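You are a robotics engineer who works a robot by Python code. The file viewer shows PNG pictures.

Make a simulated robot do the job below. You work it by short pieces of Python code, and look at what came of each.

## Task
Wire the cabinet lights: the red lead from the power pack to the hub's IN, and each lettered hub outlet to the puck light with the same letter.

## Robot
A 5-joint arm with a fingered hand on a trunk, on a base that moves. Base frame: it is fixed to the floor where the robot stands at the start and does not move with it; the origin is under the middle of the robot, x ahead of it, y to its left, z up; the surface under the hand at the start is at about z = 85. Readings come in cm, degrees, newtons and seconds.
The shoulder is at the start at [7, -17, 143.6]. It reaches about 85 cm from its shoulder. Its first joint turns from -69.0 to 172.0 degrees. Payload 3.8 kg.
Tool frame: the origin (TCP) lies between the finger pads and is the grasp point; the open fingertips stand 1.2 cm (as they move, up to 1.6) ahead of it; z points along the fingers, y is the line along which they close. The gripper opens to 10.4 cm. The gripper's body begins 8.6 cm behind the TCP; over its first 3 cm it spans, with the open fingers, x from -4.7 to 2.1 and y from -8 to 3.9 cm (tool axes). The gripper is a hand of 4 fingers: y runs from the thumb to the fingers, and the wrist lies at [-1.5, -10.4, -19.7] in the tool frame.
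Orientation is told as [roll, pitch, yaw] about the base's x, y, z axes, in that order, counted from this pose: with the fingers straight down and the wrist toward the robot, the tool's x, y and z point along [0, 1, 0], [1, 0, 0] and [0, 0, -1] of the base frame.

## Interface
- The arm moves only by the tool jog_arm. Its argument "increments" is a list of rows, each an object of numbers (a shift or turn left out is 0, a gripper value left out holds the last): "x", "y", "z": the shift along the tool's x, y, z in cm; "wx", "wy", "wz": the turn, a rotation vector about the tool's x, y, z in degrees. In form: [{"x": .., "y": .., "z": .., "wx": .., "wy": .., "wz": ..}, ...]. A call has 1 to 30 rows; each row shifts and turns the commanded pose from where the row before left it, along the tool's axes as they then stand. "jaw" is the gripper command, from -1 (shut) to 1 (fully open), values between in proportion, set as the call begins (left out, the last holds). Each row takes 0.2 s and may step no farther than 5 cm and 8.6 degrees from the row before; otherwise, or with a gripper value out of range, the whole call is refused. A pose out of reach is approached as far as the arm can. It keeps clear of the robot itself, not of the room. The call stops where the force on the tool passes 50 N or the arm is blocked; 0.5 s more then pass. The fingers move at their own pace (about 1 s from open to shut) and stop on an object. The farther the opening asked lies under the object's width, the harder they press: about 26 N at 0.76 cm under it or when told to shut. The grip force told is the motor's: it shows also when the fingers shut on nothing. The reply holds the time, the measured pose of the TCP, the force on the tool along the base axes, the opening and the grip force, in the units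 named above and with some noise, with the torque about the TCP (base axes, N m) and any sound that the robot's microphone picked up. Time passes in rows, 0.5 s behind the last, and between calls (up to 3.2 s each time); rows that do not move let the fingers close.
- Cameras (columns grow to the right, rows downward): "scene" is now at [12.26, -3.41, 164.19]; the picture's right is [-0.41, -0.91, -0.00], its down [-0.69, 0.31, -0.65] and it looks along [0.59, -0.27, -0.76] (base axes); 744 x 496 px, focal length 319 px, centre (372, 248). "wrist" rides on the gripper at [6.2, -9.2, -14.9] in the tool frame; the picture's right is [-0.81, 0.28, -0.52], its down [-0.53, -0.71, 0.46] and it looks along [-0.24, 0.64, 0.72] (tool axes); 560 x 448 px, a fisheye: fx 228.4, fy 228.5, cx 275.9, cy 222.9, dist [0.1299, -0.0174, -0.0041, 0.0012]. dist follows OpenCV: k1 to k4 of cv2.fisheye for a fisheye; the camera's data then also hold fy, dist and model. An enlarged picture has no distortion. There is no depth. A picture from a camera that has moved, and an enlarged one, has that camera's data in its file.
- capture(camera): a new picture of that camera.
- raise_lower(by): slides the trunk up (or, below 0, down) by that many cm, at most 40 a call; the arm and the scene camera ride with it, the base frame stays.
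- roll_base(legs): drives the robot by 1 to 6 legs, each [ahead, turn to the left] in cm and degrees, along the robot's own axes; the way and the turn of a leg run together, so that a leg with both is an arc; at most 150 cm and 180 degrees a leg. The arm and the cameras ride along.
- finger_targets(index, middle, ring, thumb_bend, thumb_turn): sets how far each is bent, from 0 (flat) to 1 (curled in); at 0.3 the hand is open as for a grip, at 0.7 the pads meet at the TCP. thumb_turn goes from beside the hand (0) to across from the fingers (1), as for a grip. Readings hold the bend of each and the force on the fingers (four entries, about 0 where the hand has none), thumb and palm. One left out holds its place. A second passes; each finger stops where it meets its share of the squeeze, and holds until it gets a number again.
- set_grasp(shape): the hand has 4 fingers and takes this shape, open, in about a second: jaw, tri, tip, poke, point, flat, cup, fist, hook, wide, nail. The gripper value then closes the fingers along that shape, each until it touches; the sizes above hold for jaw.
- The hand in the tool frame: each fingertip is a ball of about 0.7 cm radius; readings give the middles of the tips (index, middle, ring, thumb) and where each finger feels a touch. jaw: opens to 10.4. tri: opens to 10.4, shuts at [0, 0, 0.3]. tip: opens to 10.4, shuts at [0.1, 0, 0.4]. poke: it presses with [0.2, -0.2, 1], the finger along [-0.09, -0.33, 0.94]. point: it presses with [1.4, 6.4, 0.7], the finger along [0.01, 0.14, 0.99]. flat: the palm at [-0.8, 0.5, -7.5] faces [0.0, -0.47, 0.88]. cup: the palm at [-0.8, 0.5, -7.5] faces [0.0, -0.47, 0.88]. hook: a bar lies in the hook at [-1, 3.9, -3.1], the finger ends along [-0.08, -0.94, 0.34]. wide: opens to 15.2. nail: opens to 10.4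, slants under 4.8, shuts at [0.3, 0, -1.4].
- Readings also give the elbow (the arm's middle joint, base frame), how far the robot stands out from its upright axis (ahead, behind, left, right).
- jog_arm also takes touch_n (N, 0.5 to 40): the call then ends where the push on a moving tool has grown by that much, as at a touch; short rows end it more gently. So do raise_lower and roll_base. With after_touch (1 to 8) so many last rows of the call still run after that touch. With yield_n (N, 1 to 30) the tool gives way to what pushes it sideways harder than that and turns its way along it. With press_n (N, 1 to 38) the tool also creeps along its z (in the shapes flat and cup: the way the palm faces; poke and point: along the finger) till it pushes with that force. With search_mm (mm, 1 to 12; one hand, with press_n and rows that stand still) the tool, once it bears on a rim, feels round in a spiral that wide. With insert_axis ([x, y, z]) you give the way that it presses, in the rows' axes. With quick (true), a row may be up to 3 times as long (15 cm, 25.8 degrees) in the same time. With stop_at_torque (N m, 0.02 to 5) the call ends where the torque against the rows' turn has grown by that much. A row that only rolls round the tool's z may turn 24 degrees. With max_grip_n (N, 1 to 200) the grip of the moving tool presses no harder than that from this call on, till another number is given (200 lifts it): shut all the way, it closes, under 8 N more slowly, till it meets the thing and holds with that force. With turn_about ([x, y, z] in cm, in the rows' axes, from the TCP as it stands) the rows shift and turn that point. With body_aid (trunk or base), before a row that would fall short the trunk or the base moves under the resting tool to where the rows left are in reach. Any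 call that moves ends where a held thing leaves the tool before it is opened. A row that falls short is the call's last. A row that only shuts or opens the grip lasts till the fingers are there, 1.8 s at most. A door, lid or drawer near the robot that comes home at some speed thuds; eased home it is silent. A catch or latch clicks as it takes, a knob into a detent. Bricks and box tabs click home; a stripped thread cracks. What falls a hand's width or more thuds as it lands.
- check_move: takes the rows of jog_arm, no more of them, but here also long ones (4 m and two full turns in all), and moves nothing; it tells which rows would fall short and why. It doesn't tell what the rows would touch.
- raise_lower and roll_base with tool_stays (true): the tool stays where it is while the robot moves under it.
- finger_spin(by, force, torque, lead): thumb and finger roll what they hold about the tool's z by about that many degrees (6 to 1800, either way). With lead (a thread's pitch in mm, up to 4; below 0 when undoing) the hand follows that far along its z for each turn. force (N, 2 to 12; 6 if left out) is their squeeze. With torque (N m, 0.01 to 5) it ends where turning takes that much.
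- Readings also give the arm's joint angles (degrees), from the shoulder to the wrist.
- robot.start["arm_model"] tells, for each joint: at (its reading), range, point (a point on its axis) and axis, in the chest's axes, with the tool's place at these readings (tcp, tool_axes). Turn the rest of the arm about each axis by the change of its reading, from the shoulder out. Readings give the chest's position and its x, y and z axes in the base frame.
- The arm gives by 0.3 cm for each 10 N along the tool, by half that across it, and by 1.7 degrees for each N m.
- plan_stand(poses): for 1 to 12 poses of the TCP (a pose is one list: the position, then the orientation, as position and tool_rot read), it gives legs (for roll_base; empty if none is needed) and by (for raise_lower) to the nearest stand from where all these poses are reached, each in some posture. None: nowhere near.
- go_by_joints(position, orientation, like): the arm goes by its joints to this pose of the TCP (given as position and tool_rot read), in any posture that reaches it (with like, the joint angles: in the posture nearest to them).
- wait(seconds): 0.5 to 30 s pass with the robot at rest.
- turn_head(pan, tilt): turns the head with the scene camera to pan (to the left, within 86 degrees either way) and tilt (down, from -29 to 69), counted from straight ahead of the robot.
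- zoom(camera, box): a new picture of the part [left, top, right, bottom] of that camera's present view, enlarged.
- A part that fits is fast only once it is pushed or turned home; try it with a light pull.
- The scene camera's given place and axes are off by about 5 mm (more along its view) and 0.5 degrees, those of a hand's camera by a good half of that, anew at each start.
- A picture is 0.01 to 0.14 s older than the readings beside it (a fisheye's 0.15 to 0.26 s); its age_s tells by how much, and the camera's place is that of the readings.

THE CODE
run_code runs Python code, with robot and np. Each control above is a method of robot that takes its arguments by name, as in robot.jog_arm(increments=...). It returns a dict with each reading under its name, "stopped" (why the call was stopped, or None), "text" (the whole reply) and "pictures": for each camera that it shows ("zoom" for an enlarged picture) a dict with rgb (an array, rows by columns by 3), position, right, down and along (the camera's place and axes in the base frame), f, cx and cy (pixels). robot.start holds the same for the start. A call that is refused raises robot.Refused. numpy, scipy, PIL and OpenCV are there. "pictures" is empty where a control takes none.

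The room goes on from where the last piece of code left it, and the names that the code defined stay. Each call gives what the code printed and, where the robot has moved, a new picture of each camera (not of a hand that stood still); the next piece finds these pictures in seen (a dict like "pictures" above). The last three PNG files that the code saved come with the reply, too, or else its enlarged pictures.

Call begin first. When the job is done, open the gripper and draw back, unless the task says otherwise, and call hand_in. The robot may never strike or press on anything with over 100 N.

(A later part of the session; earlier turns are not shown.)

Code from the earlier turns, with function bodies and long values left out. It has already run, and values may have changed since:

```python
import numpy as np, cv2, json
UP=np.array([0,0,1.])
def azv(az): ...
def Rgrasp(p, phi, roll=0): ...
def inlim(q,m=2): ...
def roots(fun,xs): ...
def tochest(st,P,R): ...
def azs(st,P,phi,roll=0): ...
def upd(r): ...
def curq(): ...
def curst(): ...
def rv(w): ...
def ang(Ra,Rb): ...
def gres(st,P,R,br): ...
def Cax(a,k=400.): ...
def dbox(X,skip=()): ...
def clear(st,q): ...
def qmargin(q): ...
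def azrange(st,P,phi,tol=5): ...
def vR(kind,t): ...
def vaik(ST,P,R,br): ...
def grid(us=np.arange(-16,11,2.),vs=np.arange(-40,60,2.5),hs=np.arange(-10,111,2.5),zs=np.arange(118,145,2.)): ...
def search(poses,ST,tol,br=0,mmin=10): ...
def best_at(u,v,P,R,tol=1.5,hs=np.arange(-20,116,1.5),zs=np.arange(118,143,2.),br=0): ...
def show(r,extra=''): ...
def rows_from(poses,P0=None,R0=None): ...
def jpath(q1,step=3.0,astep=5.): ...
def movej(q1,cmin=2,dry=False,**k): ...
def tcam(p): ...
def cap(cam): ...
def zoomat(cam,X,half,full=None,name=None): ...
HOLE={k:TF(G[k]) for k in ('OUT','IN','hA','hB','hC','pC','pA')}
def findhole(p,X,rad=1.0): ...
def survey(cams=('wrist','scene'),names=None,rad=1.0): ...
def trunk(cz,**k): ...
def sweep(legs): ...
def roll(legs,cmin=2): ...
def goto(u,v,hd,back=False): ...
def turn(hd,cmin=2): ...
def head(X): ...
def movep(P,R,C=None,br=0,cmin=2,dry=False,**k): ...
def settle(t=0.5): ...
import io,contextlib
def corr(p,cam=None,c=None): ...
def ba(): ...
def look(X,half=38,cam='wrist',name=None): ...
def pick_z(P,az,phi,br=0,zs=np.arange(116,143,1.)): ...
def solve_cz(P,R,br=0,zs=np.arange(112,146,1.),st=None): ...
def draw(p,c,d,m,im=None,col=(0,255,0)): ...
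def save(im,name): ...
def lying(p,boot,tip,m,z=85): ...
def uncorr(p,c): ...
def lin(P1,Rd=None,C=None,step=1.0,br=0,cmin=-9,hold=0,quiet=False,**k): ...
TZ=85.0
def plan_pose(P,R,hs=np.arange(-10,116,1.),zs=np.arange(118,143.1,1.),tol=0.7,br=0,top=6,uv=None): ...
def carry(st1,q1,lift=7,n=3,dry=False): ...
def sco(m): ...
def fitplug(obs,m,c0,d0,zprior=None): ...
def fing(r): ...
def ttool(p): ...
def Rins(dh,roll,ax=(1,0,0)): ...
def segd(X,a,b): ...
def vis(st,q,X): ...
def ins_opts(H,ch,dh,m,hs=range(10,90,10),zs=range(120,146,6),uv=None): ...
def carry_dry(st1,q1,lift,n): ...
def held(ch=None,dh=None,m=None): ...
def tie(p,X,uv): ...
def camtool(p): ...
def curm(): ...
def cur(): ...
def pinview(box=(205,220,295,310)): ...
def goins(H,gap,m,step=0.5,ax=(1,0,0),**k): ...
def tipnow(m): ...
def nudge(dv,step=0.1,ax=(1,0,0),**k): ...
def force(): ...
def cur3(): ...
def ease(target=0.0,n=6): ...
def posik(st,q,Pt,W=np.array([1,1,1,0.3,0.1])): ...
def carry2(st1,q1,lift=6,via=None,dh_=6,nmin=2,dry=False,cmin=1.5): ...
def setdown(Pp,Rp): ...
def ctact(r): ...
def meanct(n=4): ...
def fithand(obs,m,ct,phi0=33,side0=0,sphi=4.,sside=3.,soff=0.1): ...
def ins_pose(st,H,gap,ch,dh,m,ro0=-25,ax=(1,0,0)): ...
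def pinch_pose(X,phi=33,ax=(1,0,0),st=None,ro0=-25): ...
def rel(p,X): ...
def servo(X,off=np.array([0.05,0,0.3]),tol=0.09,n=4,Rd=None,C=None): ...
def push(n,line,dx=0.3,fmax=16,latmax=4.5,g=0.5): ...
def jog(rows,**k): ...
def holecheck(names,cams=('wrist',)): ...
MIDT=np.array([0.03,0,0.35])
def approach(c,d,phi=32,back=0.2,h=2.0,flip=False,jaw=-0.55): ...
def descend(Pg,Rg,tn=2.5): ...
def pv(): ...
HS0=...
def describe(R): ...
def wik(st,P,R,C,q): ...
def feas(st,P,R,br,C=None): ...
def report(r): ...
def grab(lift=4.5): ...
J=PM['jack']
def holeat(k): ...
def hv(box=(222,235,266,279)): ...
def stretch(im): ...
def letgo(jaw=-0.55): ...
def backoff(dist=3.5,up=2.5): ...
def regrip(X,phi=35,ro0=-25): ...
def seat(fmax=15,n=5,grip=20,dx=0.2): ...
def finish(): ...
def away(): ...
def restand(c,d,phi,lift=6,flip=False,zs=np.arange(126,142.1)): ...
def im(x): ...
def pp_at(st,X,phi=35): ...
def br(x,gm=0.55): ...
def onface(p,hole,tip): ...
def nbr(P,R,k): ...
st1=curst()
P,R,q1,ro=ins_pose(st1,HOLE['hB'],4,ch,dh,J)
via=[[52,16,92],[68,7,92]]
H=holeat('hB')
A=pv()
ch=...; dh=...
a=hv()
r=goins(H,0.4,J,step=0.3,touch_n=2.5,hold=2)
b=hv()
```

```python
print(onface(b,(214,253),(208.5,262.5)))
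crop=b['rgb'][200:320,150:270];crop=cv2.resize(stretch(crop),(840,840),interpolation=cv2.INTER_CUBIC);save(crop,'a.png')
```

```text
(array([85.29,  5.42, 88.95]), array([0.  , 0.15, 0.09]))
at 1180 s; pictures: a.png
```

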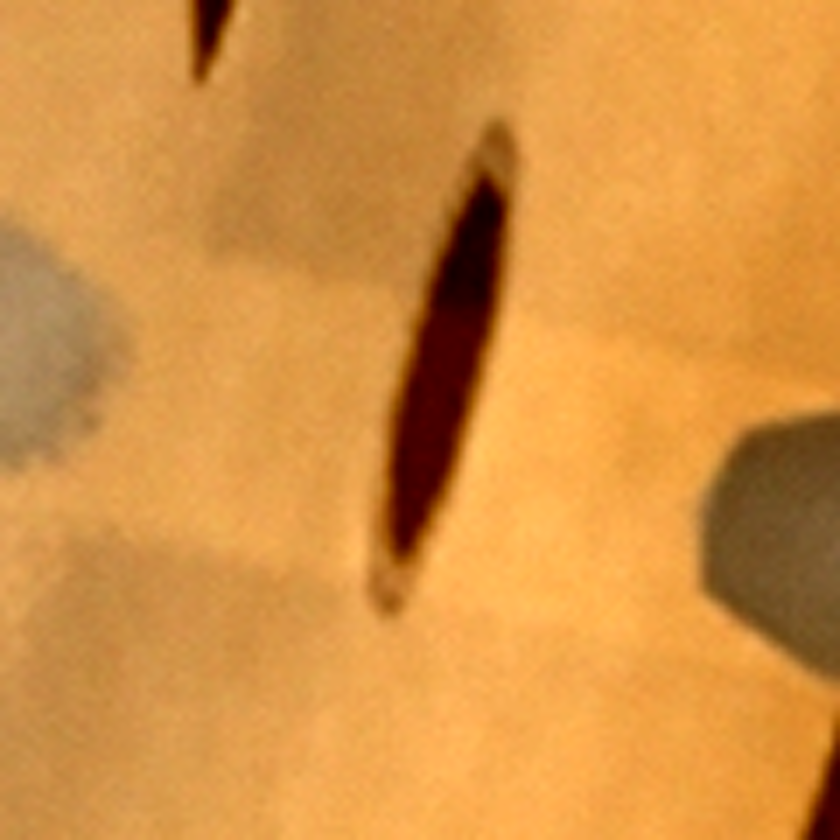

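```python
r=nudge([0.15,-0.13,-0.03],step=0.08,hold=2);b=hv()
r=nudge([0.75,0,0],step=0.06,touch_n=2.2,hold=2)
a=hv();print(tipnow(J),force())
save(np.hstack([br(b,0.7),br(a,0.7)]),'a.png')
```

```text
dev 0.1 cl [10.3  1.9] P [82.42  5.3  87.81] F [-0.4 -0.   0.1] open 0.57 grip 3.6 q [ 23.  50.  52. -86. 132.] stop: None 
   moved [ 0.04 -0.28 -0.05]
dev 1.3 cl [9.6 1.2] P [83.15  5.33 87.81] F [-1.8 -0.5  0.5] open 0.56 grip 3.2 q [ 25.  49.  48. -85. 131.] stop: stopped in row 14: the force on the tool changed by as much as was asked; the commanded pose now lies on the row's line, as far along as the tool got 
   moved [ 0.67  0.06 -0.1 ]
[85.64  5.34 88.87] [-1.83 -0.53  0.5 ]
at 1184 s; pictures: scene, wrist, a.png
```

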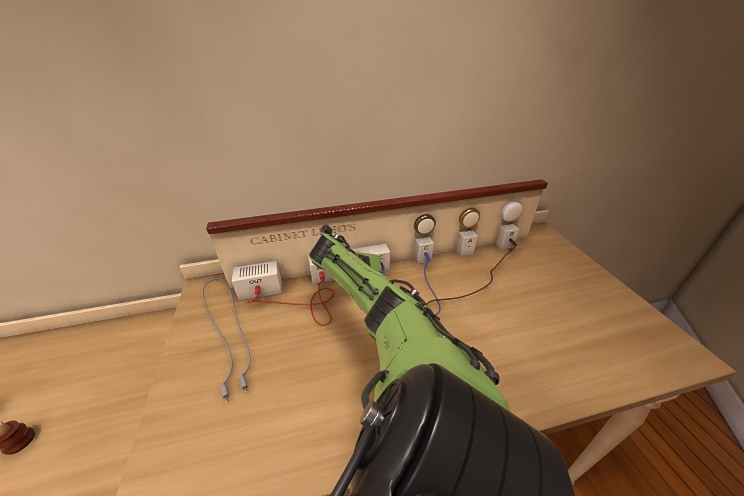

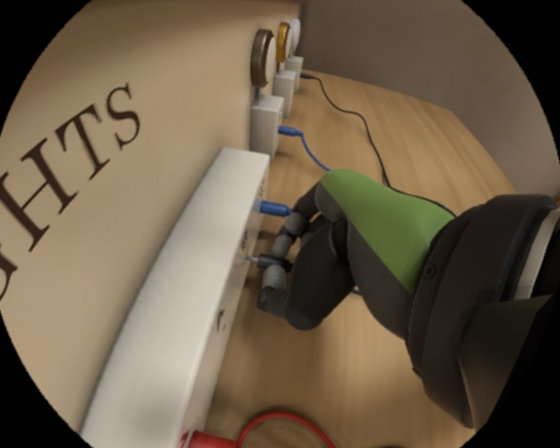

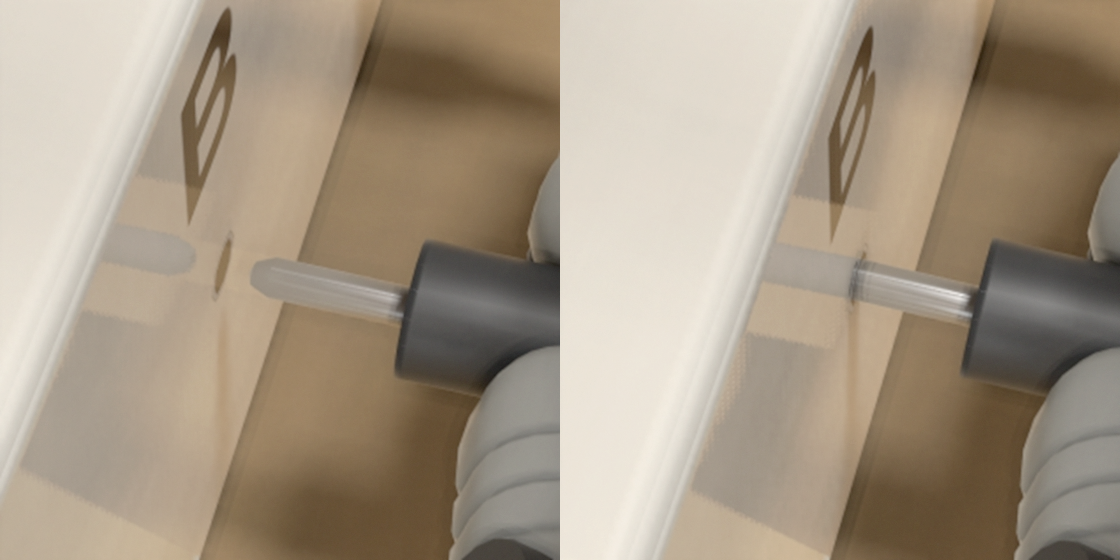

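```python
r=jog([{}]*4,jaw=-1,max_grip_n=12);show(r)
line=cur3()[0][1:]
r,ok=push(3,line,dx=0.2,fmax=6,latmax=3)
a=hv();b=pv();print(tipnow(J),np.round(clear(curst(),curq()),1))
save(np.hstack([br(a,0.7),br(b,0.7)]),'a.png')
```

```text
P [83.15  5.38 87.81] F [-1.6  0.3 -0.2] open 0.46 grip 5.7 q [ 25.  49.  48. -85. 131.] stop: None 
0 P [83.26  5.36 87.66] F [-3.9  0.9 -0. ] Fout -0.0 out 0.30 grip 12.1 open 0.51 [] None
1 P [83.39  5.33 87.69] F [-4.2  1.2  0.2] Fout 0.3 out 0.27 grip 11.6 open 0.5 [] None
2 P [83.52  5.36 87.72] F [-6.   0.6  0.1] Fout 0.1 out 0.22 grip 12.0 open 0.5 [] None
[86.    5.39 88.84] [9.2 0.8]
at 1189 s; pictures: scene, wrist, a.png
```

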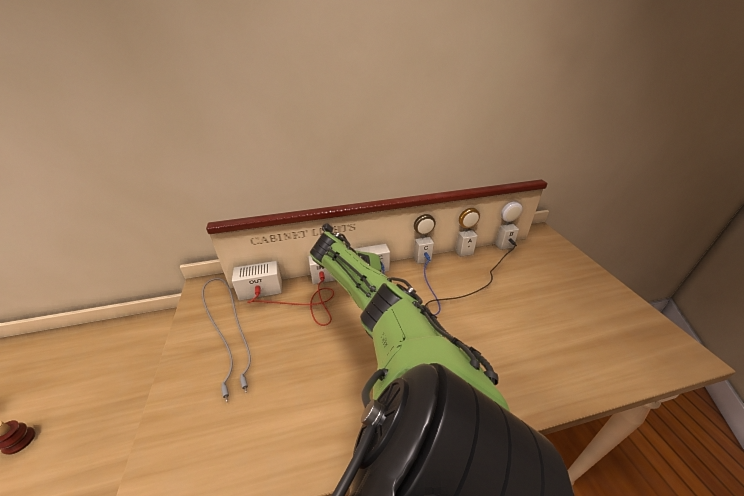

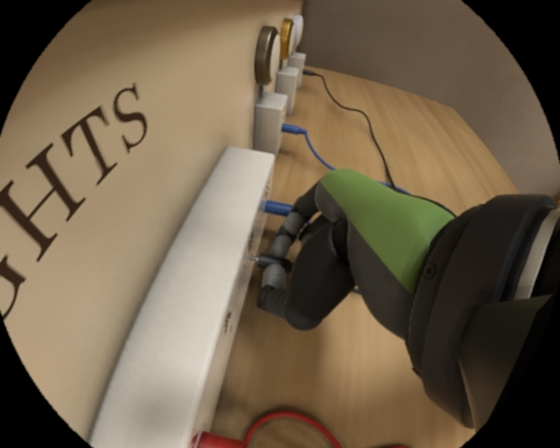

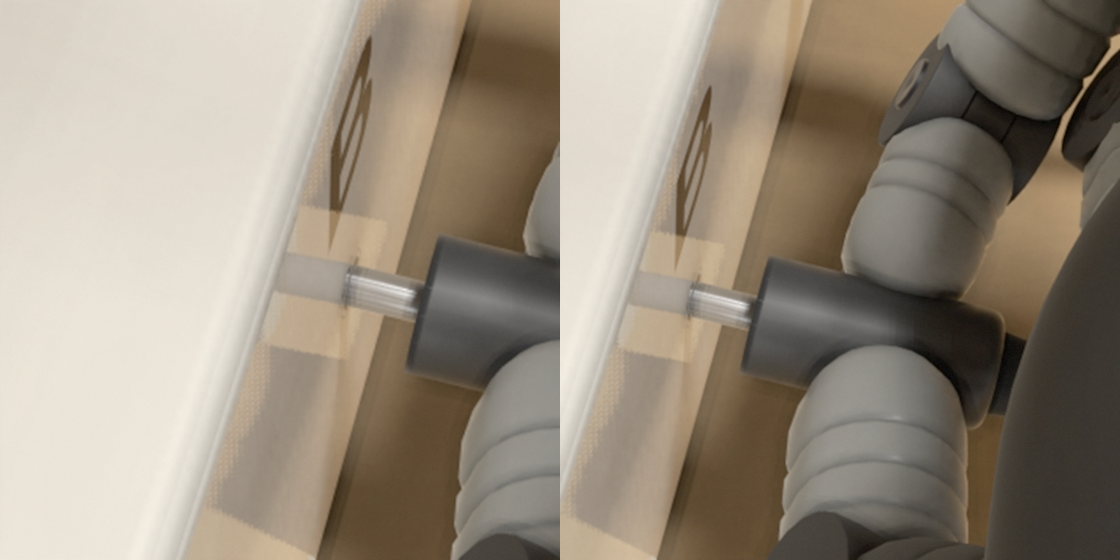

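```python
r,ok=push(1,line,dx=0.12,fmax=7,latmax=3.5)
r=letgo();b=hv()
r=backoff()
P,R=cur();r=lin(P+[-1.0,0,0.3],Rgrasp([1,0,0],32,-2),C=Cax([1,0,0],30),step=0.6,touch_n=4)
r=robot.set_grasp(shape='tip');upd(r);MID=MIDT;show(r)
r=jog([{}]*5,jaw=-0.5);show(r);settle()
c=np.array([85.28-0.6-1.15,5.42,88.95]);d=np.array([1.,0,0])
W=look(c,40)
save(np.hstack([br(b,0.7),draw(W,c,d,J,im=br(W,0.7))]),'a.png')
```

```text
0 P [83.69  5.29 87.74] F [-7.6  1.4  1. ] Fout 1.0 out 0.15 grip 12.3 open 0.51 [] None
[-1.5  0.9 -0.5]
 P [83.72  5.28 87.8 ] F [-0.2  0.3 -0.1] open 2.39 grip 0.0 q [ 27.  49.  46. -83. 130.] stop: None 
dev 4.0 cl [9.2 1. ] P [82.3   5.46 90.99] F [ 0.2 -0.1 -0.1] open 2.39 grip 0.0 q [ 23.  51.  57. -93. 130.] stop: None 
dev 7.8 cl [11.6  5.5] P [81.21  5.45 93.75] F [-0.6  0.9 -0.1] open 2.39 grip 0.0 q [ 11.  54.  70. -92. 135.] stop: None 
 P [81.15  5.49 93.76] F [ 0.7  0.1 -1. ] open 9.42 grip 0.1 q [ 11.  54.  70. -92. 135.] stop: None 
 P [81.23  5.3  93.95] F [-0.1 -0.1  0. ] open 2.56 grip 0.0 q [ 11.  54.  70. -92. 135.] stop: None
at 1203 s; pictures: scene, wrist, a.png
```

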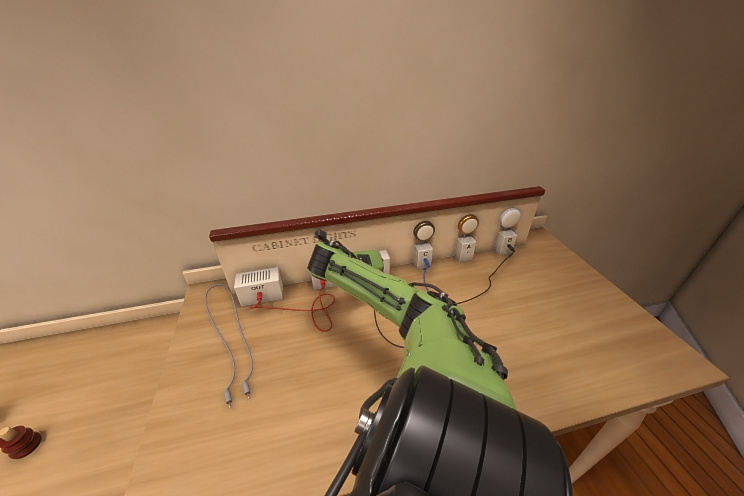

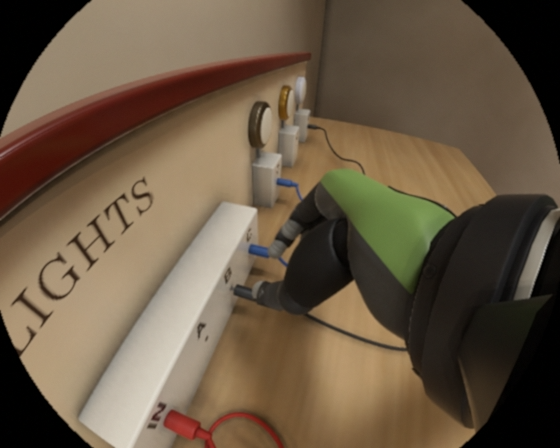

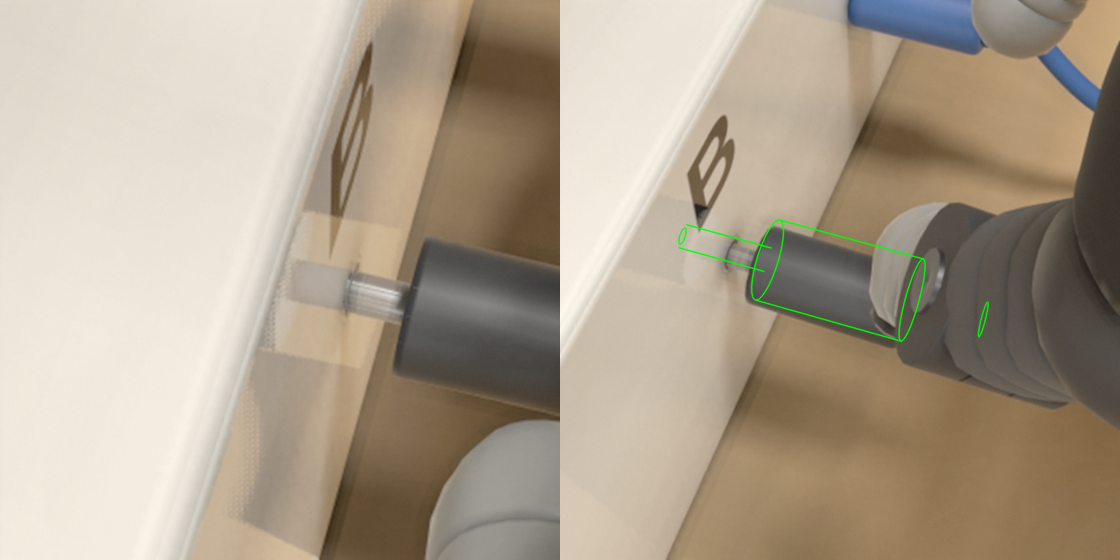

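```python
X=np.array([83.58-0.5,5.45,88.94])
P,R,q,ro=pinch_pose(X,35,ro0=-3);print(ro,nbr(P,R,'hC'),nbr(P+[0.7,0,0],R,'hC'))
regrip(X,ro0=-3)
a=pinview((228,232,292,296));save(br(a,0.7),'a.png');print(force())
```

```text
-0.6179049219757734 (np.float64(2.46), 8) (np.float64(2.22), 8)
roll -0.6 [ 13.  50.  60. -79. 139.] [13.4  2.9]
dev 2.5 cl [13.9  4. ] P [82.28  5.35 91.33] F [-0.5 -0.   0.2] open 2.56 grip 0.0 q [ 11.  52.  65. -84. 139.] stop: None 
dev 0.4 cl [13.5  3. ] P [82.74  5.46 89.28] F [ 0.5 -0.2 -0.3] open 2.56 grip 0.1 q [ 13.  50.  60. -80. 139.] stop: None 
  err [ 0.11  0.   -0.09]
  err [-0.1  -0.   -0.01]
[-0.28 -0.11  0.1 ]
at 1207 s; pictures: scene, wrist, a.png
```

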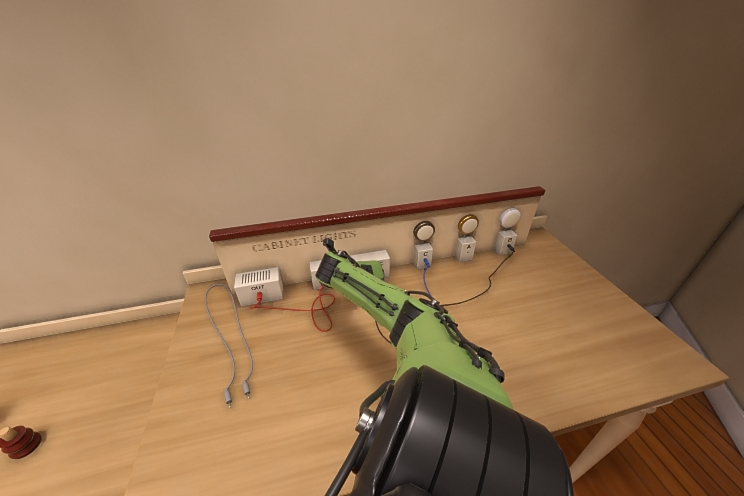

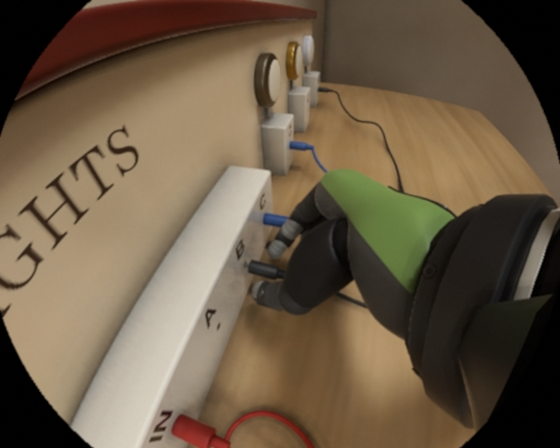

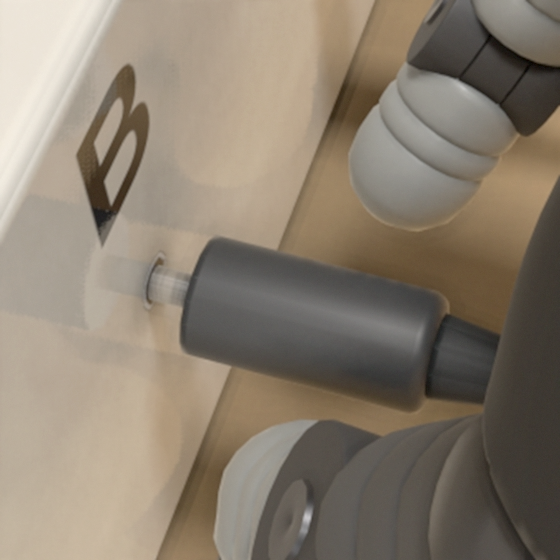

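```python
r,line=seat(fmax=16,n=4)
```

```text
P [82.9   5.48 89.16] F [-0.3 -0.6  0.1] open 0.64 grip 19.5 q [ 13.  50.  60. -79. 139.] stop: None 
   tips [0.16, 0.95, 0.4] [0.17, -1.1, 0.2] ff [18.6, 0.0, 0.0, 0.0, 17.8, 0.0] touch [[0.22, 0.62, 0.38], None, None, [0.11, -0.6, 0.18]]
0 P [82.9   5.45 89.19] F [-3.5 -1.2 -0.1] Fout -0.1 out 0.02 grip 20.0 open 0.64 [] None
1 P [83.09  5.33 89.15] F [-7.9 -0.9  0.2] Fout 0.3 out 0.01 grip 19.8 open 0.67 [] None
0 P [83.2   5.44 89.09] F [-9.2 -0.7  0.6] Fout 0.6 out -0.00 grip 19.9 open 0.67 [] None
1 P [83.39  5.49 89.18] F [-7.8 -1.2  1. ] Fout 1.1 out 0.04 grip 20.2 open 0.67 [] None
0 P [83.6   5.42 89.16] F [-9.2 -0.9  0.8] Fout 0.8 out -0.03 grip 20.0 open 0.66 [] None
1 P [83.68  5.38 89.14] F [-14.3  -0.8   1.4] Fout 1.4 out 0.02 grip 19.9 open 0.66 [] None
0 P [83.76  5.46 89.18] F [-16.1  -0.6   3. ] Fout 3.0 out -0.02 grip 19.9 open 0.67 [] None
at 1217 s; pictures: scene, wrist, a.png
```

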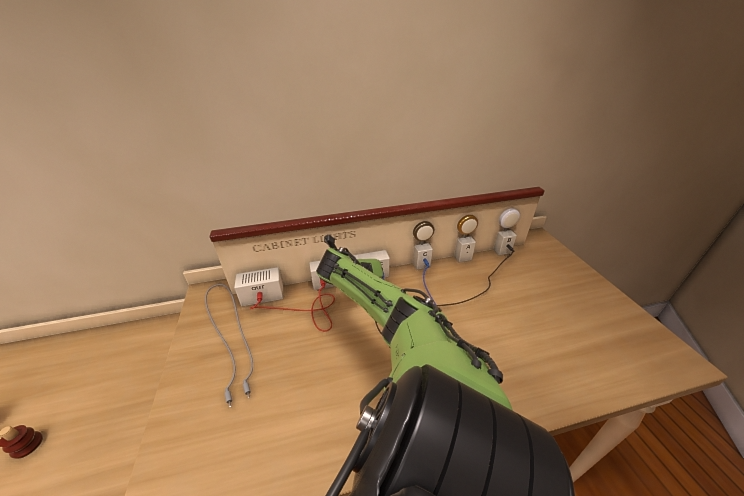

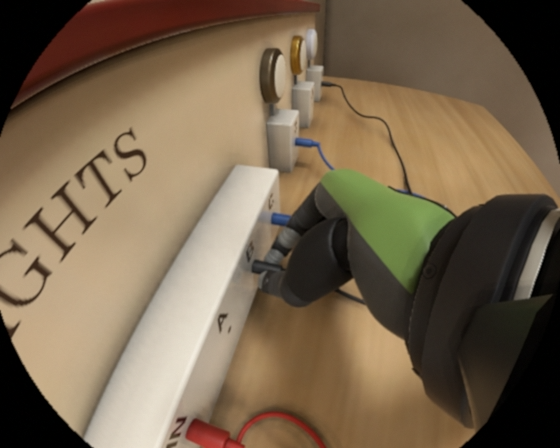

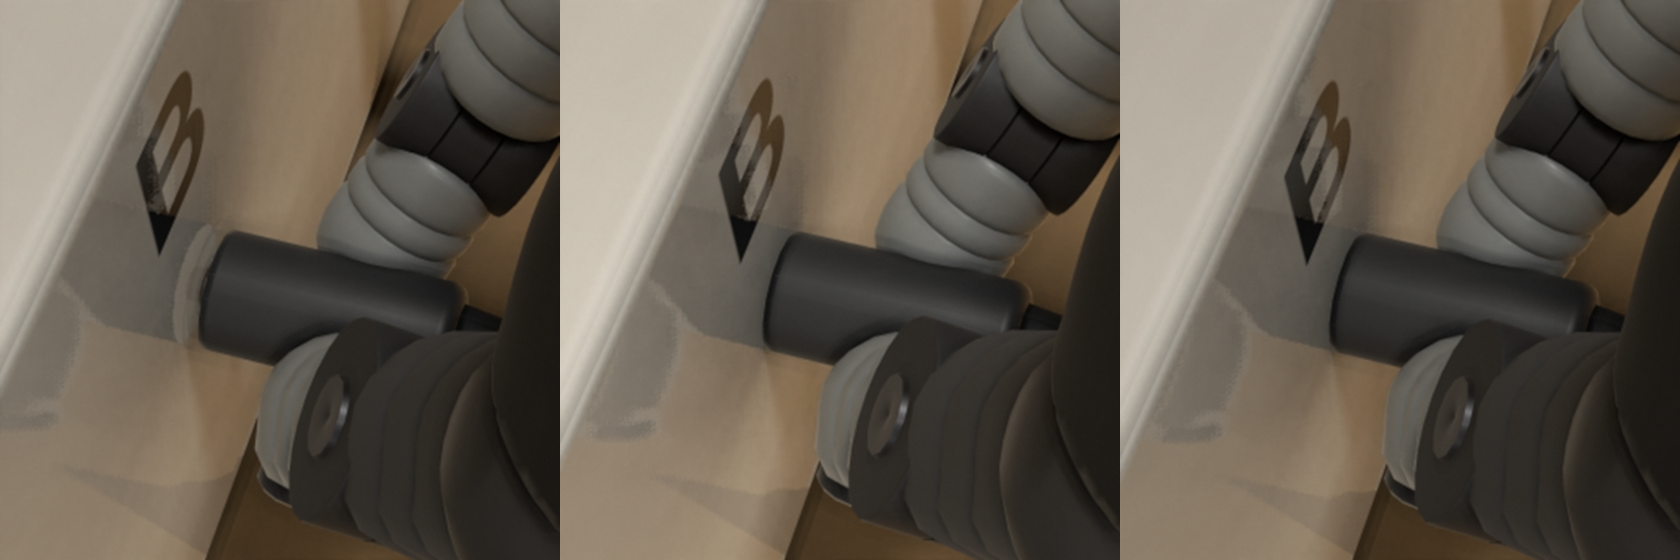

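```python
a=finish();b=pinview((215,225,295,305))
away();trunk(146);settle();head([68,38,85])
Z1=look([57,40,85.6],28,cam='scene');Z2=look([82,42,85.2],50,cam='scene')
save(np.hstack([br(a,0.7),br(b,0.7)]),'a.png');save(np.hstack([Z1['rgb'],Z2['rgb']]),'b.png')
```

```text
ease -0.5 [-8.1 -0.7  1.8] None
ease -0.44 [0.9 0.2 2. ] None
ease -0.07 [ 1.8 -0.   2.4] None
pull [ 1.8 -0.   2.4]
ease 0.12 [ 1.7 -0.2  2.8] None
ease 0.11 [-1.4  0.3  1.5] None
 P [83.65  5.46 88.99] F [-0.5  0.1  0.2] open 2.34 grip 0.1 q [ 15.  50.  57. -77. 138.] stop: None 
dev 4.1 cl [13.1  2.6] P [81.86  5.35 91.59] F [ 0.9 -0.8  1.2] open 2.34 grip 0.1 q [ 10.  52.  66. -86. 139.] stop: None 
dev 7.6 cl [15.5  7.3] P [75.96  5.58 97.66] F [-0.5 -0.3  0.6] open 2.34 grip 0.1 q [  -1.   56.   86. -102.  144.] stop: None
at 1237 s; pictures: scene, wrist, a.png, b.png
```

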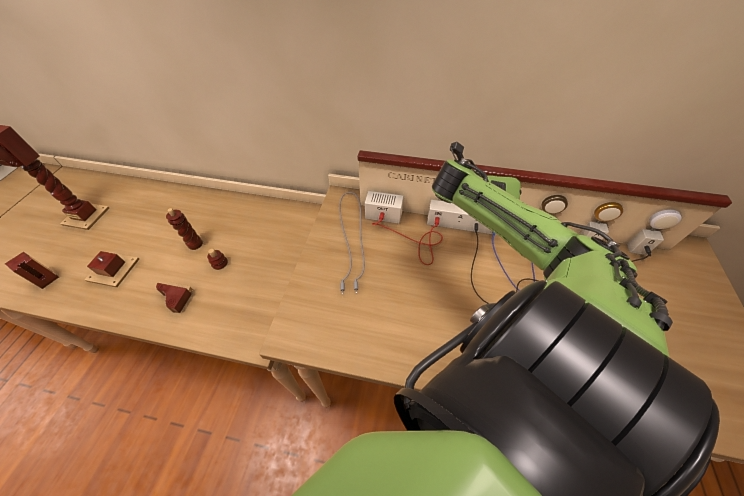

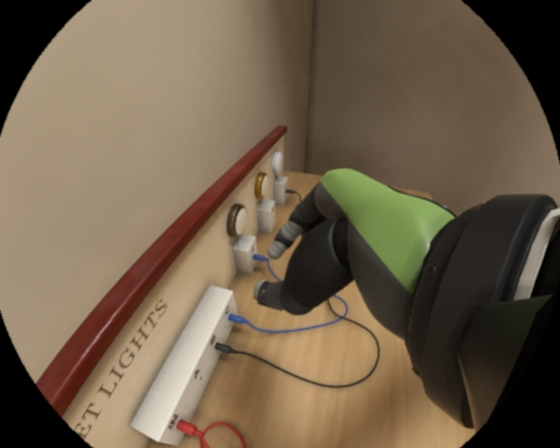

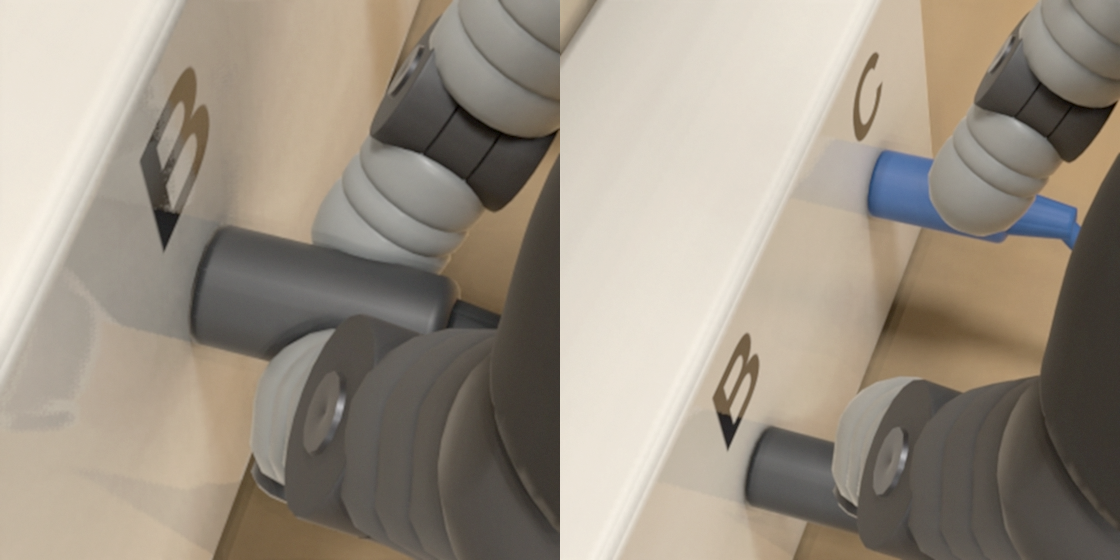

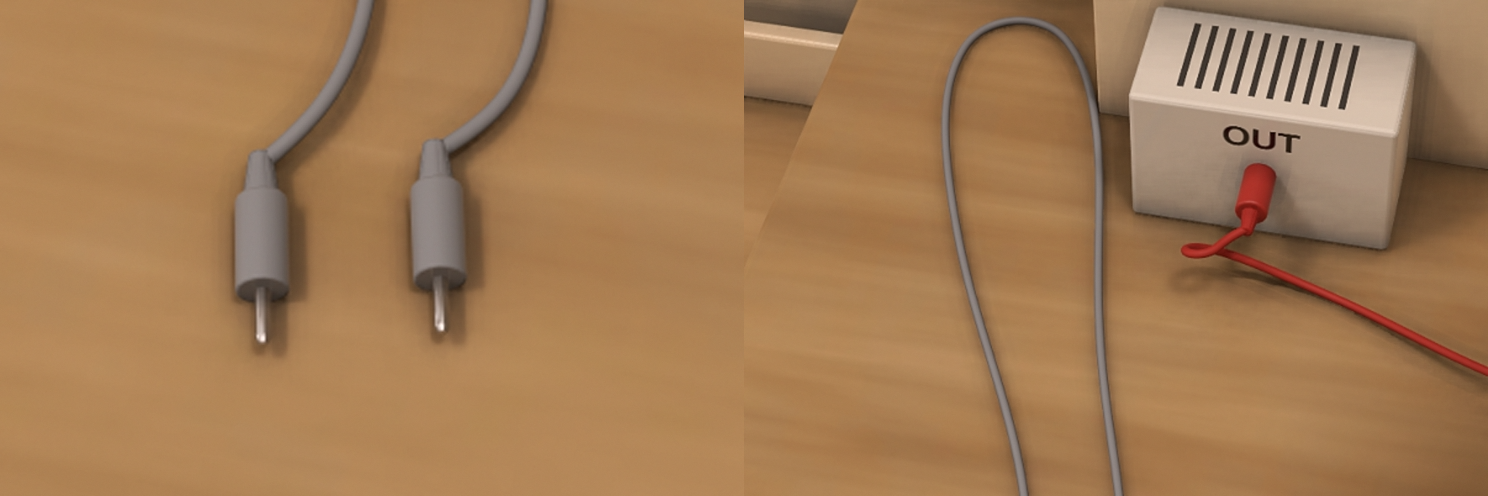

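```python
g1,e1=lying(Z1,(259,152),(261,345),J,TZ);g2,e2=lying(Z1,(433,141),(441,333),J,TZ)
u0,v0=curst()[:2]
def bm(X,az,phi,mid,uv=None,**k):
    Rt=Rgrasp(azv(az),phi);uv=(u0,v0) if uv is None else uv
    return str(best_at(*uv,np.array([X[0],X[1],85.8])-Rt@mid,Rt,**k)).replace('.0','').replace(' ','')
for X in [(57.6,38.4),(44,32),(46,10),(48,-12)]:
    print(X)
    for phi in (-30,-15,0,20):
        print('  phi %3d '%phi+' '.join('%3d:%-15s'%(az,bm(X,az,phi,MIDT)) for az in (195,170,145,120,100,80)))
```

```text
centre [56.47 42.72 85.6 ] az -165.0 len 4.95
centre [57.51 38.91 85.6 ] az -164.9 len 4.94
(57.6, 38.4)
  phi -30 195:(79,142,28)     170:(70,142,44)     145:(77.5,132,31)   120:(88,138,35)     100:(89.5,142,29)    80:(86.5,142,19)  
  phi -15 195:(88,142,16)     170:(83.5,142,22)   145:(79,142,35)     120:(74.5,140,48)   100:(82,142,39)      80:(80.5,142,27)  
  phi   0 195:(98.5,142,11)   170:(88,142,17)     145:(85,142,20)     120:(47.5,142,37)   100:(70,142,52)      80:(77.5,142,39)  
  phi  20 195:(91,132,6)      170:(103,142,18)    145:(86.5,142,21)   120:(79,142,28)     100:(70,142,43)      80:(70,136,39)    
(44, 32)
  phi -30 195:(70,142,22)     170:(53.5,142,36)   145:None            120:(95.5,130,7)    100:(103,142,19)     80:(91,142,7)     
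  phi -15 195:(79,142,12)     170:(70,142,24)     145:(47.5,130,13)   120:None            100:(91,136,16)      80:(91,142,18)    
  phi   0 195:(77.5,138,5)    170:(76,140,12)     145:(70,142,25)     120:(52,130,12)     100:(79,130,7)       80:(86.5,136,18)  
  phi  20 195:None            170:(85,142,8)      145:(76,142,15)     120:(64,142,28)     100:(41.5,138,30)    80:None           
(46, 10)
  phi -30 195:(52,142,10)     170:(43,142,20)     145:(26.5,142,36)   120:None            100:None             80:(71.5,138,16)  
  phi -15 195:None            170:(40,134,10)     145:(44.5,142,21)   120:(23.5,142,36)   100:None             80:(55,132,12)    
  phi   0 195:None            170:None            145:(50.5,142,12)   120:(44.5,142,21)   100:(22,142,37)      80:(35.5,128,7)   
  phi  20 195:None            170:None            145:(59.5,142,7)    120:(49,142,14)     100:(41.5,142,22)    80:(26.5,142,38)  
(48, -12)
  phi -30 195:(50.5,142,9)    170:(29.5,140,15)   145:(25,142,25)     120:(14.5,142,42)   100:(7,128,23)       80:(31,132,25)    
  phi -15 195:(74.5,140,8)    170:(37,140,8)      145:(32.5,142,15)   120:(28,142,22)     100:(23.5,142,33)    80:(13,138,39)    
  phi   0 195:None            170:None            145:(37,140,9)      120:(34,142,14)     100:(29.5,142,20)    80:(26.5,142,27)  
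  phi  20 195:None            170:None            145:None            120:(46,142,13)     100:(34,142,17)      80:(26.5,142,23)
at 1237 s; pictures: none, as the robot has not moved
```

```python
def slide(wps,phi,z,dry=True,start=None,dhd=6):
    """wps: (u,v,az,heading); z: pinch height"""
    st=curst() if start is None else start[0].copy()
    if start is None:
        P,R=cur3();X=P+R@MID;dd=R@np.array([np.cos(np.radians(phi)),0,np.sin(np.radians(phi))]);w0=np.array([X[0],X[1],np.degrees(np.arctan2(dd[1],dd[0]))%360,st[2]])
    else: w0=np.array(start[1],float)
    for w in wps:
        w=np.array(w,float);n=max(1,int(np.ceil(abs(w[3]-w0[3])/dhd)),int(np.ceil(np.linalg.norm(w[:2]-w0[:2])/8)))
        for t in np.arange(1,n+1)/n:
            x=w0+(w-w0)*t;st[2]=x[3];R=Rgrasp(azv(x[2]),phi);P=np.array([x[0],x[1],z])-R@MID;C=Cax(UP,3)
            if dry:
                R2,q=feas(st,P,R,0,C);dd=R2@np.array([np.cos(np.radians(phi)),0,np.sin(np.radians(phi))])
                print(x.round(0),'az %.0f el %.0f roll %.0f'%(np.degrees(np.arctan2(dd[1],dd[0]))%360,np.degrees(dd[2]),np.degrees(R2[2,1])),q.round(0),round(qmargin(q)),np.round(clear(st,q),1))
            else:
                with contextlib.redirect_stdout(io.StringIO()):
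                    if abs(x[3]-curst()[2])>0.4: r=turn(x[3],-0.5)
                    r=lin(P,R,C=C,step=1.0,touch_n=4)
                show(r,str(x.round(0)))
                if r['stopped'] or r['opening']<0.25: return r
        w0=w
    if not dry: return r
print(MID,MIDT)
Rg=Rgrasp(e2,-30);o=plan_pose(g2-Rg@MID+[0,0,0.25],Rg,zs=np.arange(132,141.1),top=3,tol=0.6);st1,q1=o[0]
slide([(44,33,172,56),(45,10,145,27),(47,-12,112,12)],-30,86.9,start=(st1,(g2[0],g2[1],195,st1[2])))
carry2(st1,q1,6,dry=True)
```

```text
[0.03 0.   0.35] [0.03 0.   0.35]
[  1.8   19.05  79.   141.  ] res 0.5 m 27.0 [-39.  54.  88.  -5.  15.] [14.   3.4]
[  1.8   19.05  76.   137.  ] res -0.4 m 23.0 [-43.  62.  96. -10.  21.] [14.   3.2]
[  1.8   19.05  75.   136.  ] res -0.2 m 23.0 [-43.  64.  98. -11.  22.] [14.   3.2]
[ 54.  37. 189.  73.] az 188 el -1 roll 1 [-37.  48.  99. -18.  10.] 29 [14.8  4.3]
[ 51.  36. 184.  68.] az 181 el -1 roll 1 [-32.  37. 105. -29.  -1.] 34 [14.7  4.3]
[ 47.  34. 178.  62.] az 176 el -1 roll 0 [-29.  27. 110. -36. -12.] 34 [14.9  4.3]
[ 44.  33. 172.  56.] az 173 el 0 roll 0 [-28.  17. 113. -39. -23.] 31 [15.1  4.3]
[ 44.  28. 167.  50.] az 168 el 0 roll 0 [-30.  16. 114. -39. -24.] 30 [15.1  4.3]
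[ 44.  24. 161.  44.] az 162 el 0 roll 0 [-31.  16. 115. -38. -24.] 29 [15.1  4.3]
[ 45.  19. 156.  39.] az 157 el 0 roll 0 [-31.  16. 115. -38. -24.] 29 [15.1  4.3]
[ 45.  15. 150.  33.] az 151 el 0 roll 0 [-31.  17. 114. -38. -23.] 30 [15.1  4.3]
[ 45.  10. 145.  27.] az 145 el -0 roll 0 [-30.  18. 113. -38. -22.] 31 [15.   4.3]
[ 46.   3. 134.  22.] az 136 el 1 roll -0 [-30.  25. 111. -38. -13.] 33 [15.2  4.3]
[ 46.  -5. 123.  17.] az 125 el 1 roll -0 [-27.  30. 108. -39.  -4.] 36 [15.3  4.3]
[ 47. -12. 112.  12.] az 114 el 1 roll -0 [-23.  33. 103. -41.   2.] 41 [15.3  4.3]
1 [ 57. 146.] [ 77.  12. 111.] [ 72.   9. 107.] [-27.  65.  99. -91. 118.] [25.3 14.2]
2 [ 63. 146.] [ 73.  15. 107.] [ 69.  16. 103.] [-43.  72. 105. -73.  92.] [28.6 14.5]
3 [ 68. 147.] [ 69.  22. 103.] [ 65.  23. 100.] [-51.  76. 104. -50.  67.] [27.8 16.2]
4 [ 74. 147.] [ 65.  29. 100.] [62. 29. 96.] [-50.  70.  98. -26.  41.] [25.6 12.3]
5 [ 79. 147.] [61. 35. 96.] [58. 39. 92.] [-39.  54.  88.  -5.  15.] [20.   9.4]
worst [20.01  9.39]
at 1237 s; pictures: none, as the robot has not moved
```

```python
jog([{}]*3,jaw=-0.5,max_grip_n=4)
r=carry2(st1,q1,6);head(g2)
W=look(g2,50);S=look((g1+g2)/2,24,cam='scene')
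save(draw(W,g1,e1,J,im=draw(W,g2,e2,J)),'a.png');save(draw(S,g1,e1,J,im=draw(S,g2,e2,J)),'b.png')
Rg=Rgrasp(e2,-30);Pg=g2-Rg@MID;Pg[2]=TZ+0.85-(Rg@MID)[2]
print(solve_cz(Pg,Rg,zs=np.arange(112,146.6,1.)))
```

```text
worst [20.01  9.39]
None P [57.58 38.81 91.88] F [-0.   0.2  0.5] open 2.41 grip 0.1 q [-39.  54.  88.  -5.  15.] stop: None 
[  1.76  19.03  78.91 146.88]
[(140.49460383856376, array([-40.31,  55.22,  88.92,  -5.38,  16.33]))]
at 1258 s; pictures: scene, wrist, a.png, b.png
```

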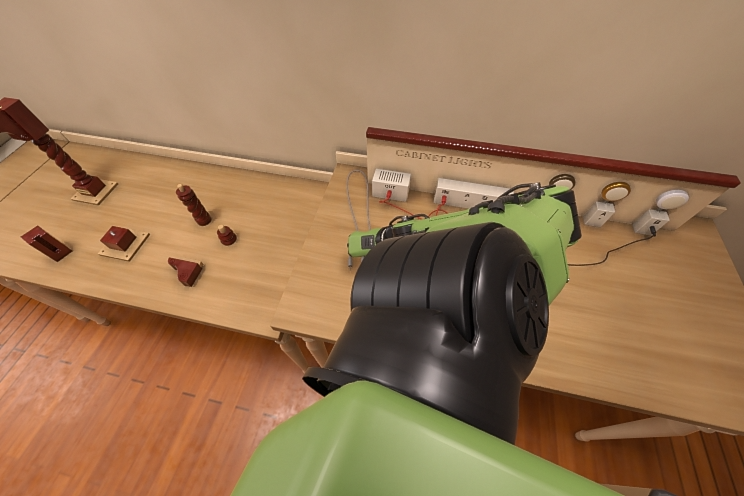

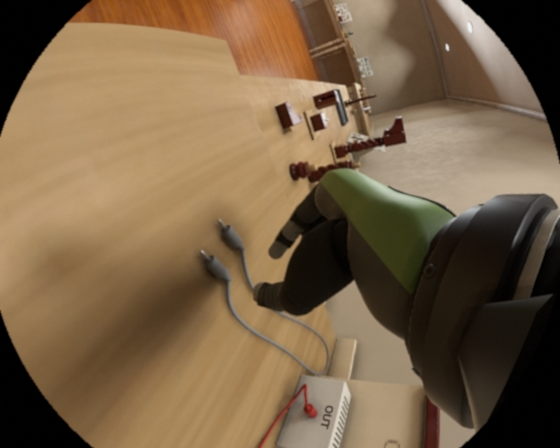

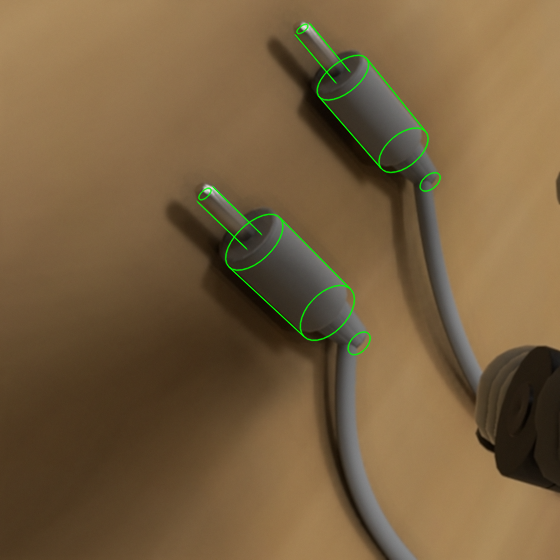

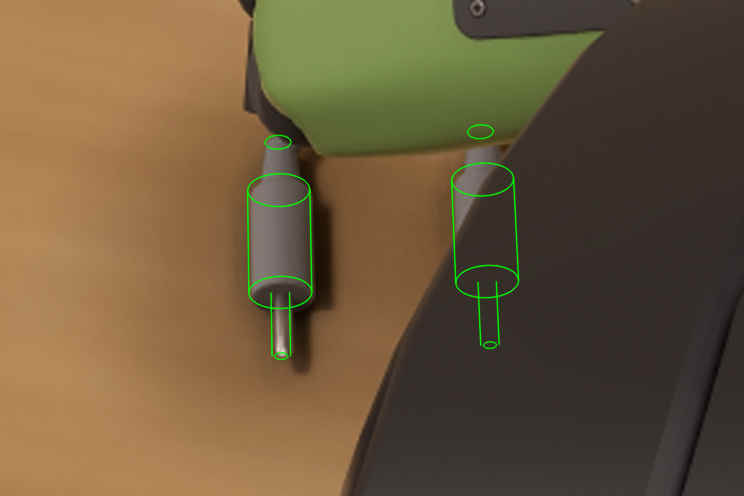

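```python
Pg,Rg=approach(g2,e2,phi=-30,back=0.1,jaw=-0.52)
r=descend(Pg,Rg,2.5)
a=pinview((228,232,300,304));save(br(a,0.7),'a.png')
```

```text
cz [(140.4, array([-40.,  55.,  89.,  -5.,  17.]))]
movej n 3 clear [19.78  9.18] zmin 92.1 end [57.48 38.89 92.64]
 P [57.68 38.85 92.45] F [ 0.2  0.2 -0.2] open 2.41 grip 0.1 q [-40.  56.  89.  -5.  17.] stop: None 
dev 0.4 cl [15.8  5.1] P [57.47 38.91 88.01] F [-0.   0.1 -0.7] open 2.41 grip 0.1 q [-40.  55.  89.  -6.  16.] stop: None 
 P [57.46 39.   86.73] F [-0.3 -0.6  0.7] open 2.41 grip 0.1 q [-40.  55.  89.  -6.  16.] stop: None 
dev 1.1 cl [13.3  2.8] P [57.4  39.1  86.17] F [-0.   0.1  2.1] open 2.8 grip 0.1 q [-39.  54.  88.  -6.  14.] stop: stopped in row 9: the force on the tool changed by as much as was asked; the commanded pose now lies on the row's line, as far along as the tool got 
   tips [0.09, 1.87, 0.35] [0.03, -2.06, 0.23] ff [0.4, 0.0, 0.0, 0.0, 1.5, 0.0] touch [None, None, None, [0.36, -2.4, 1.19]]
target [57.47 38.9  86.17] at [57.45 39.08 86.15]
at 1265 s; pictures: scene, wrist, a.png
```

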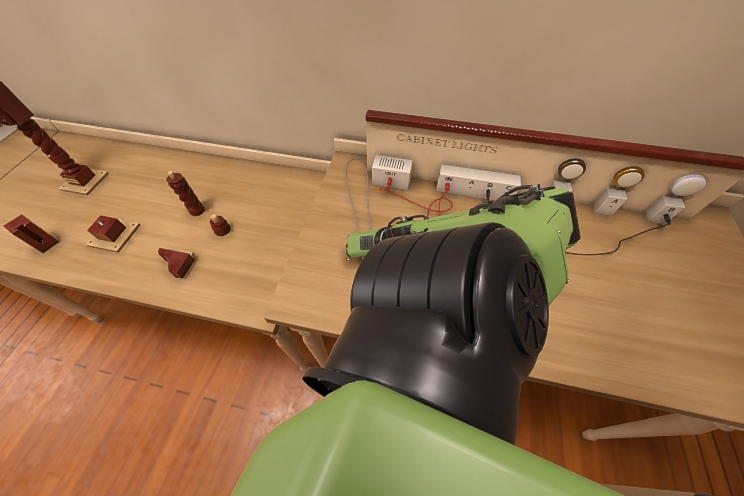

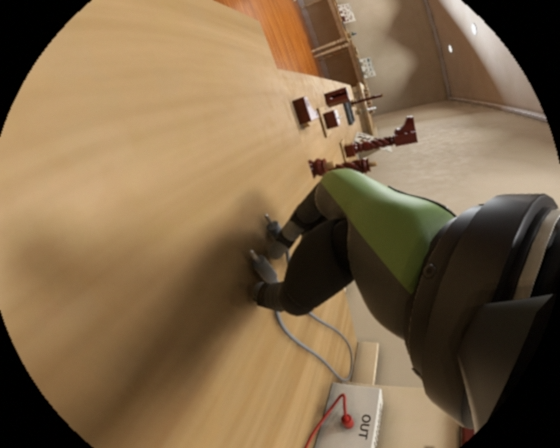

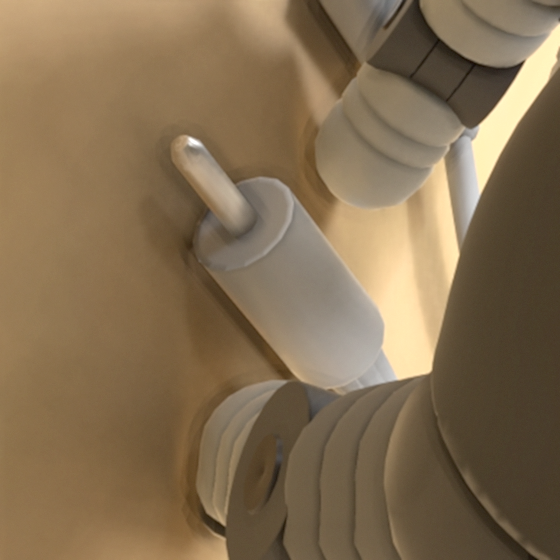

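```python
r=jog([{}]*8,jaw=-1,max_grip_n=4);show(r);fing(r);a=pinview((228,232,300,304))
r=trunk(curst()[3]+0.9);show(r);fing(r);b=pinview((228,232,300,304))
save(np.hstack([br(a,0.7),br(b,0.7)]),'a.png')
```

```text
P [57.34 39.1  86.29] F [-0.1  0.2  2.6] open 0.49 grip 3.5 q [-39.  54.  88.  -5.  14.] stop: None 
   tips [0.13, 1.25, 0.43] [0.0, -1.0, 0.34] ff [5.2, 0.0, 0.0, 0.1, 5.0, 0.1] touch [[0.23, 0.79, 0.67], None, None, [0.08, -0.43, 0.42]]
 P [57.5  39.08 87.17] F [-0.4  0.1 -0.2] open 0.47 grip 2.4 q [-39.  54.  88.  -6.  15.] stop: None 
   tips [0.15, 1.24, 0.55] [0.0, -1.0, 0.34] ff [3.0, 0.1, 0.1, 0.0, 3.2, 0.0] touch [[0.22, 0.72, 0.58], None, None, [0.12, -0.33, 0.47]]
at 1268 s; pictures: scene, wrist, a.png
```

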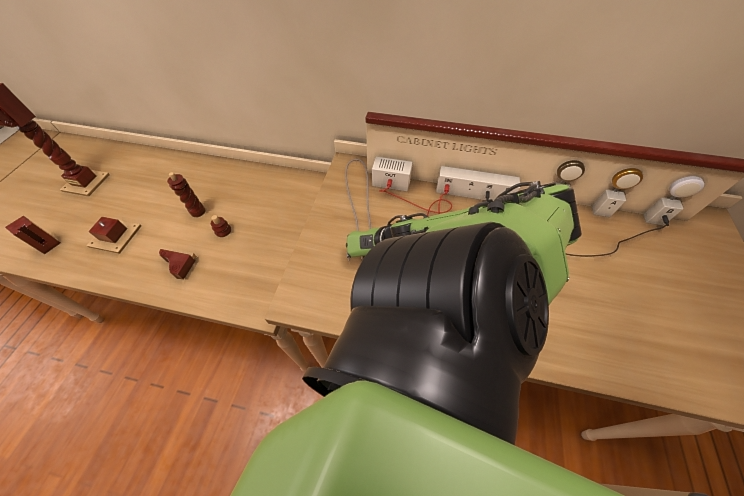

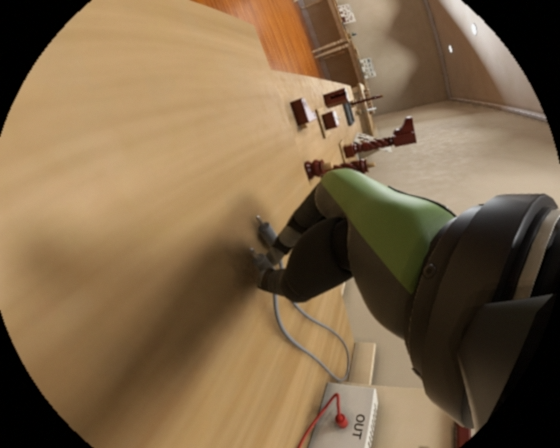

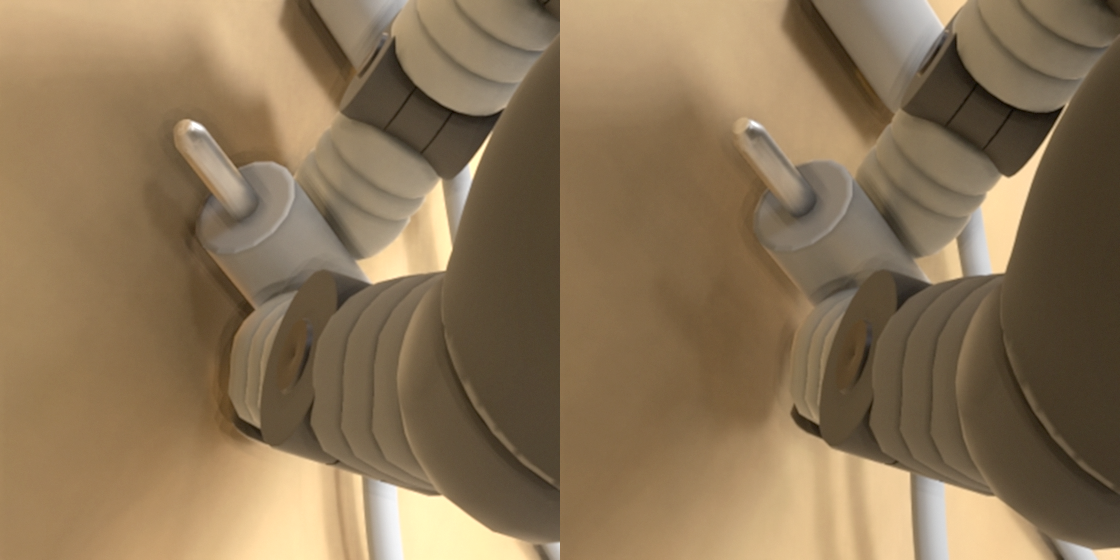

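```python
r=slide([(44,33,172,56)],-30,86.8,dry=False);fing(r)
head([62,25,85]);b=pinview((228,232,300,304));save(br(b,0.7),'a.png')
```

```text
[ 54.  38. 189.  73.] P [54.19 37.76 87.13] F [ 0.6  0.3 -0.7] open 0.56 grip 2.8 q [-34.  45.  96. -18.   6.] stop: None 
[ 51.  36. 184.  67.] P [50.66 36.1  87.18] F [-0.   0.3 -0.4] open 0.48 grip 2.8 q [-31.  35. 103. -28.  -3.] stop: None 
[ 47.  35. 178.  62.] P [47.18 34.98 87.27] F [ 0.3  0.3 -0.5] open 0.37 grip 3.0 q [-28.  25. 107. -35. -14.] stop: None 
[ 44.  33. 172.  56.] P [43.74 33.12 87.24] F [-0.3  0.2 -0.3] open 0.62 grip 3.1 q [-28.  16. 111. -38. -24.] stop: None 
   tips [0.04, 1.05, 0.45] [0.04, -0.96, 0.35] ff [3.4, 0.0, 0.0, 0.1, 3.2, 0.0] touch [[0.09, 0.65, 0.57], None, None, [0.1, -0.39, 0.49]]
at 1286 s; pictures: scene, wrist, a.png
```

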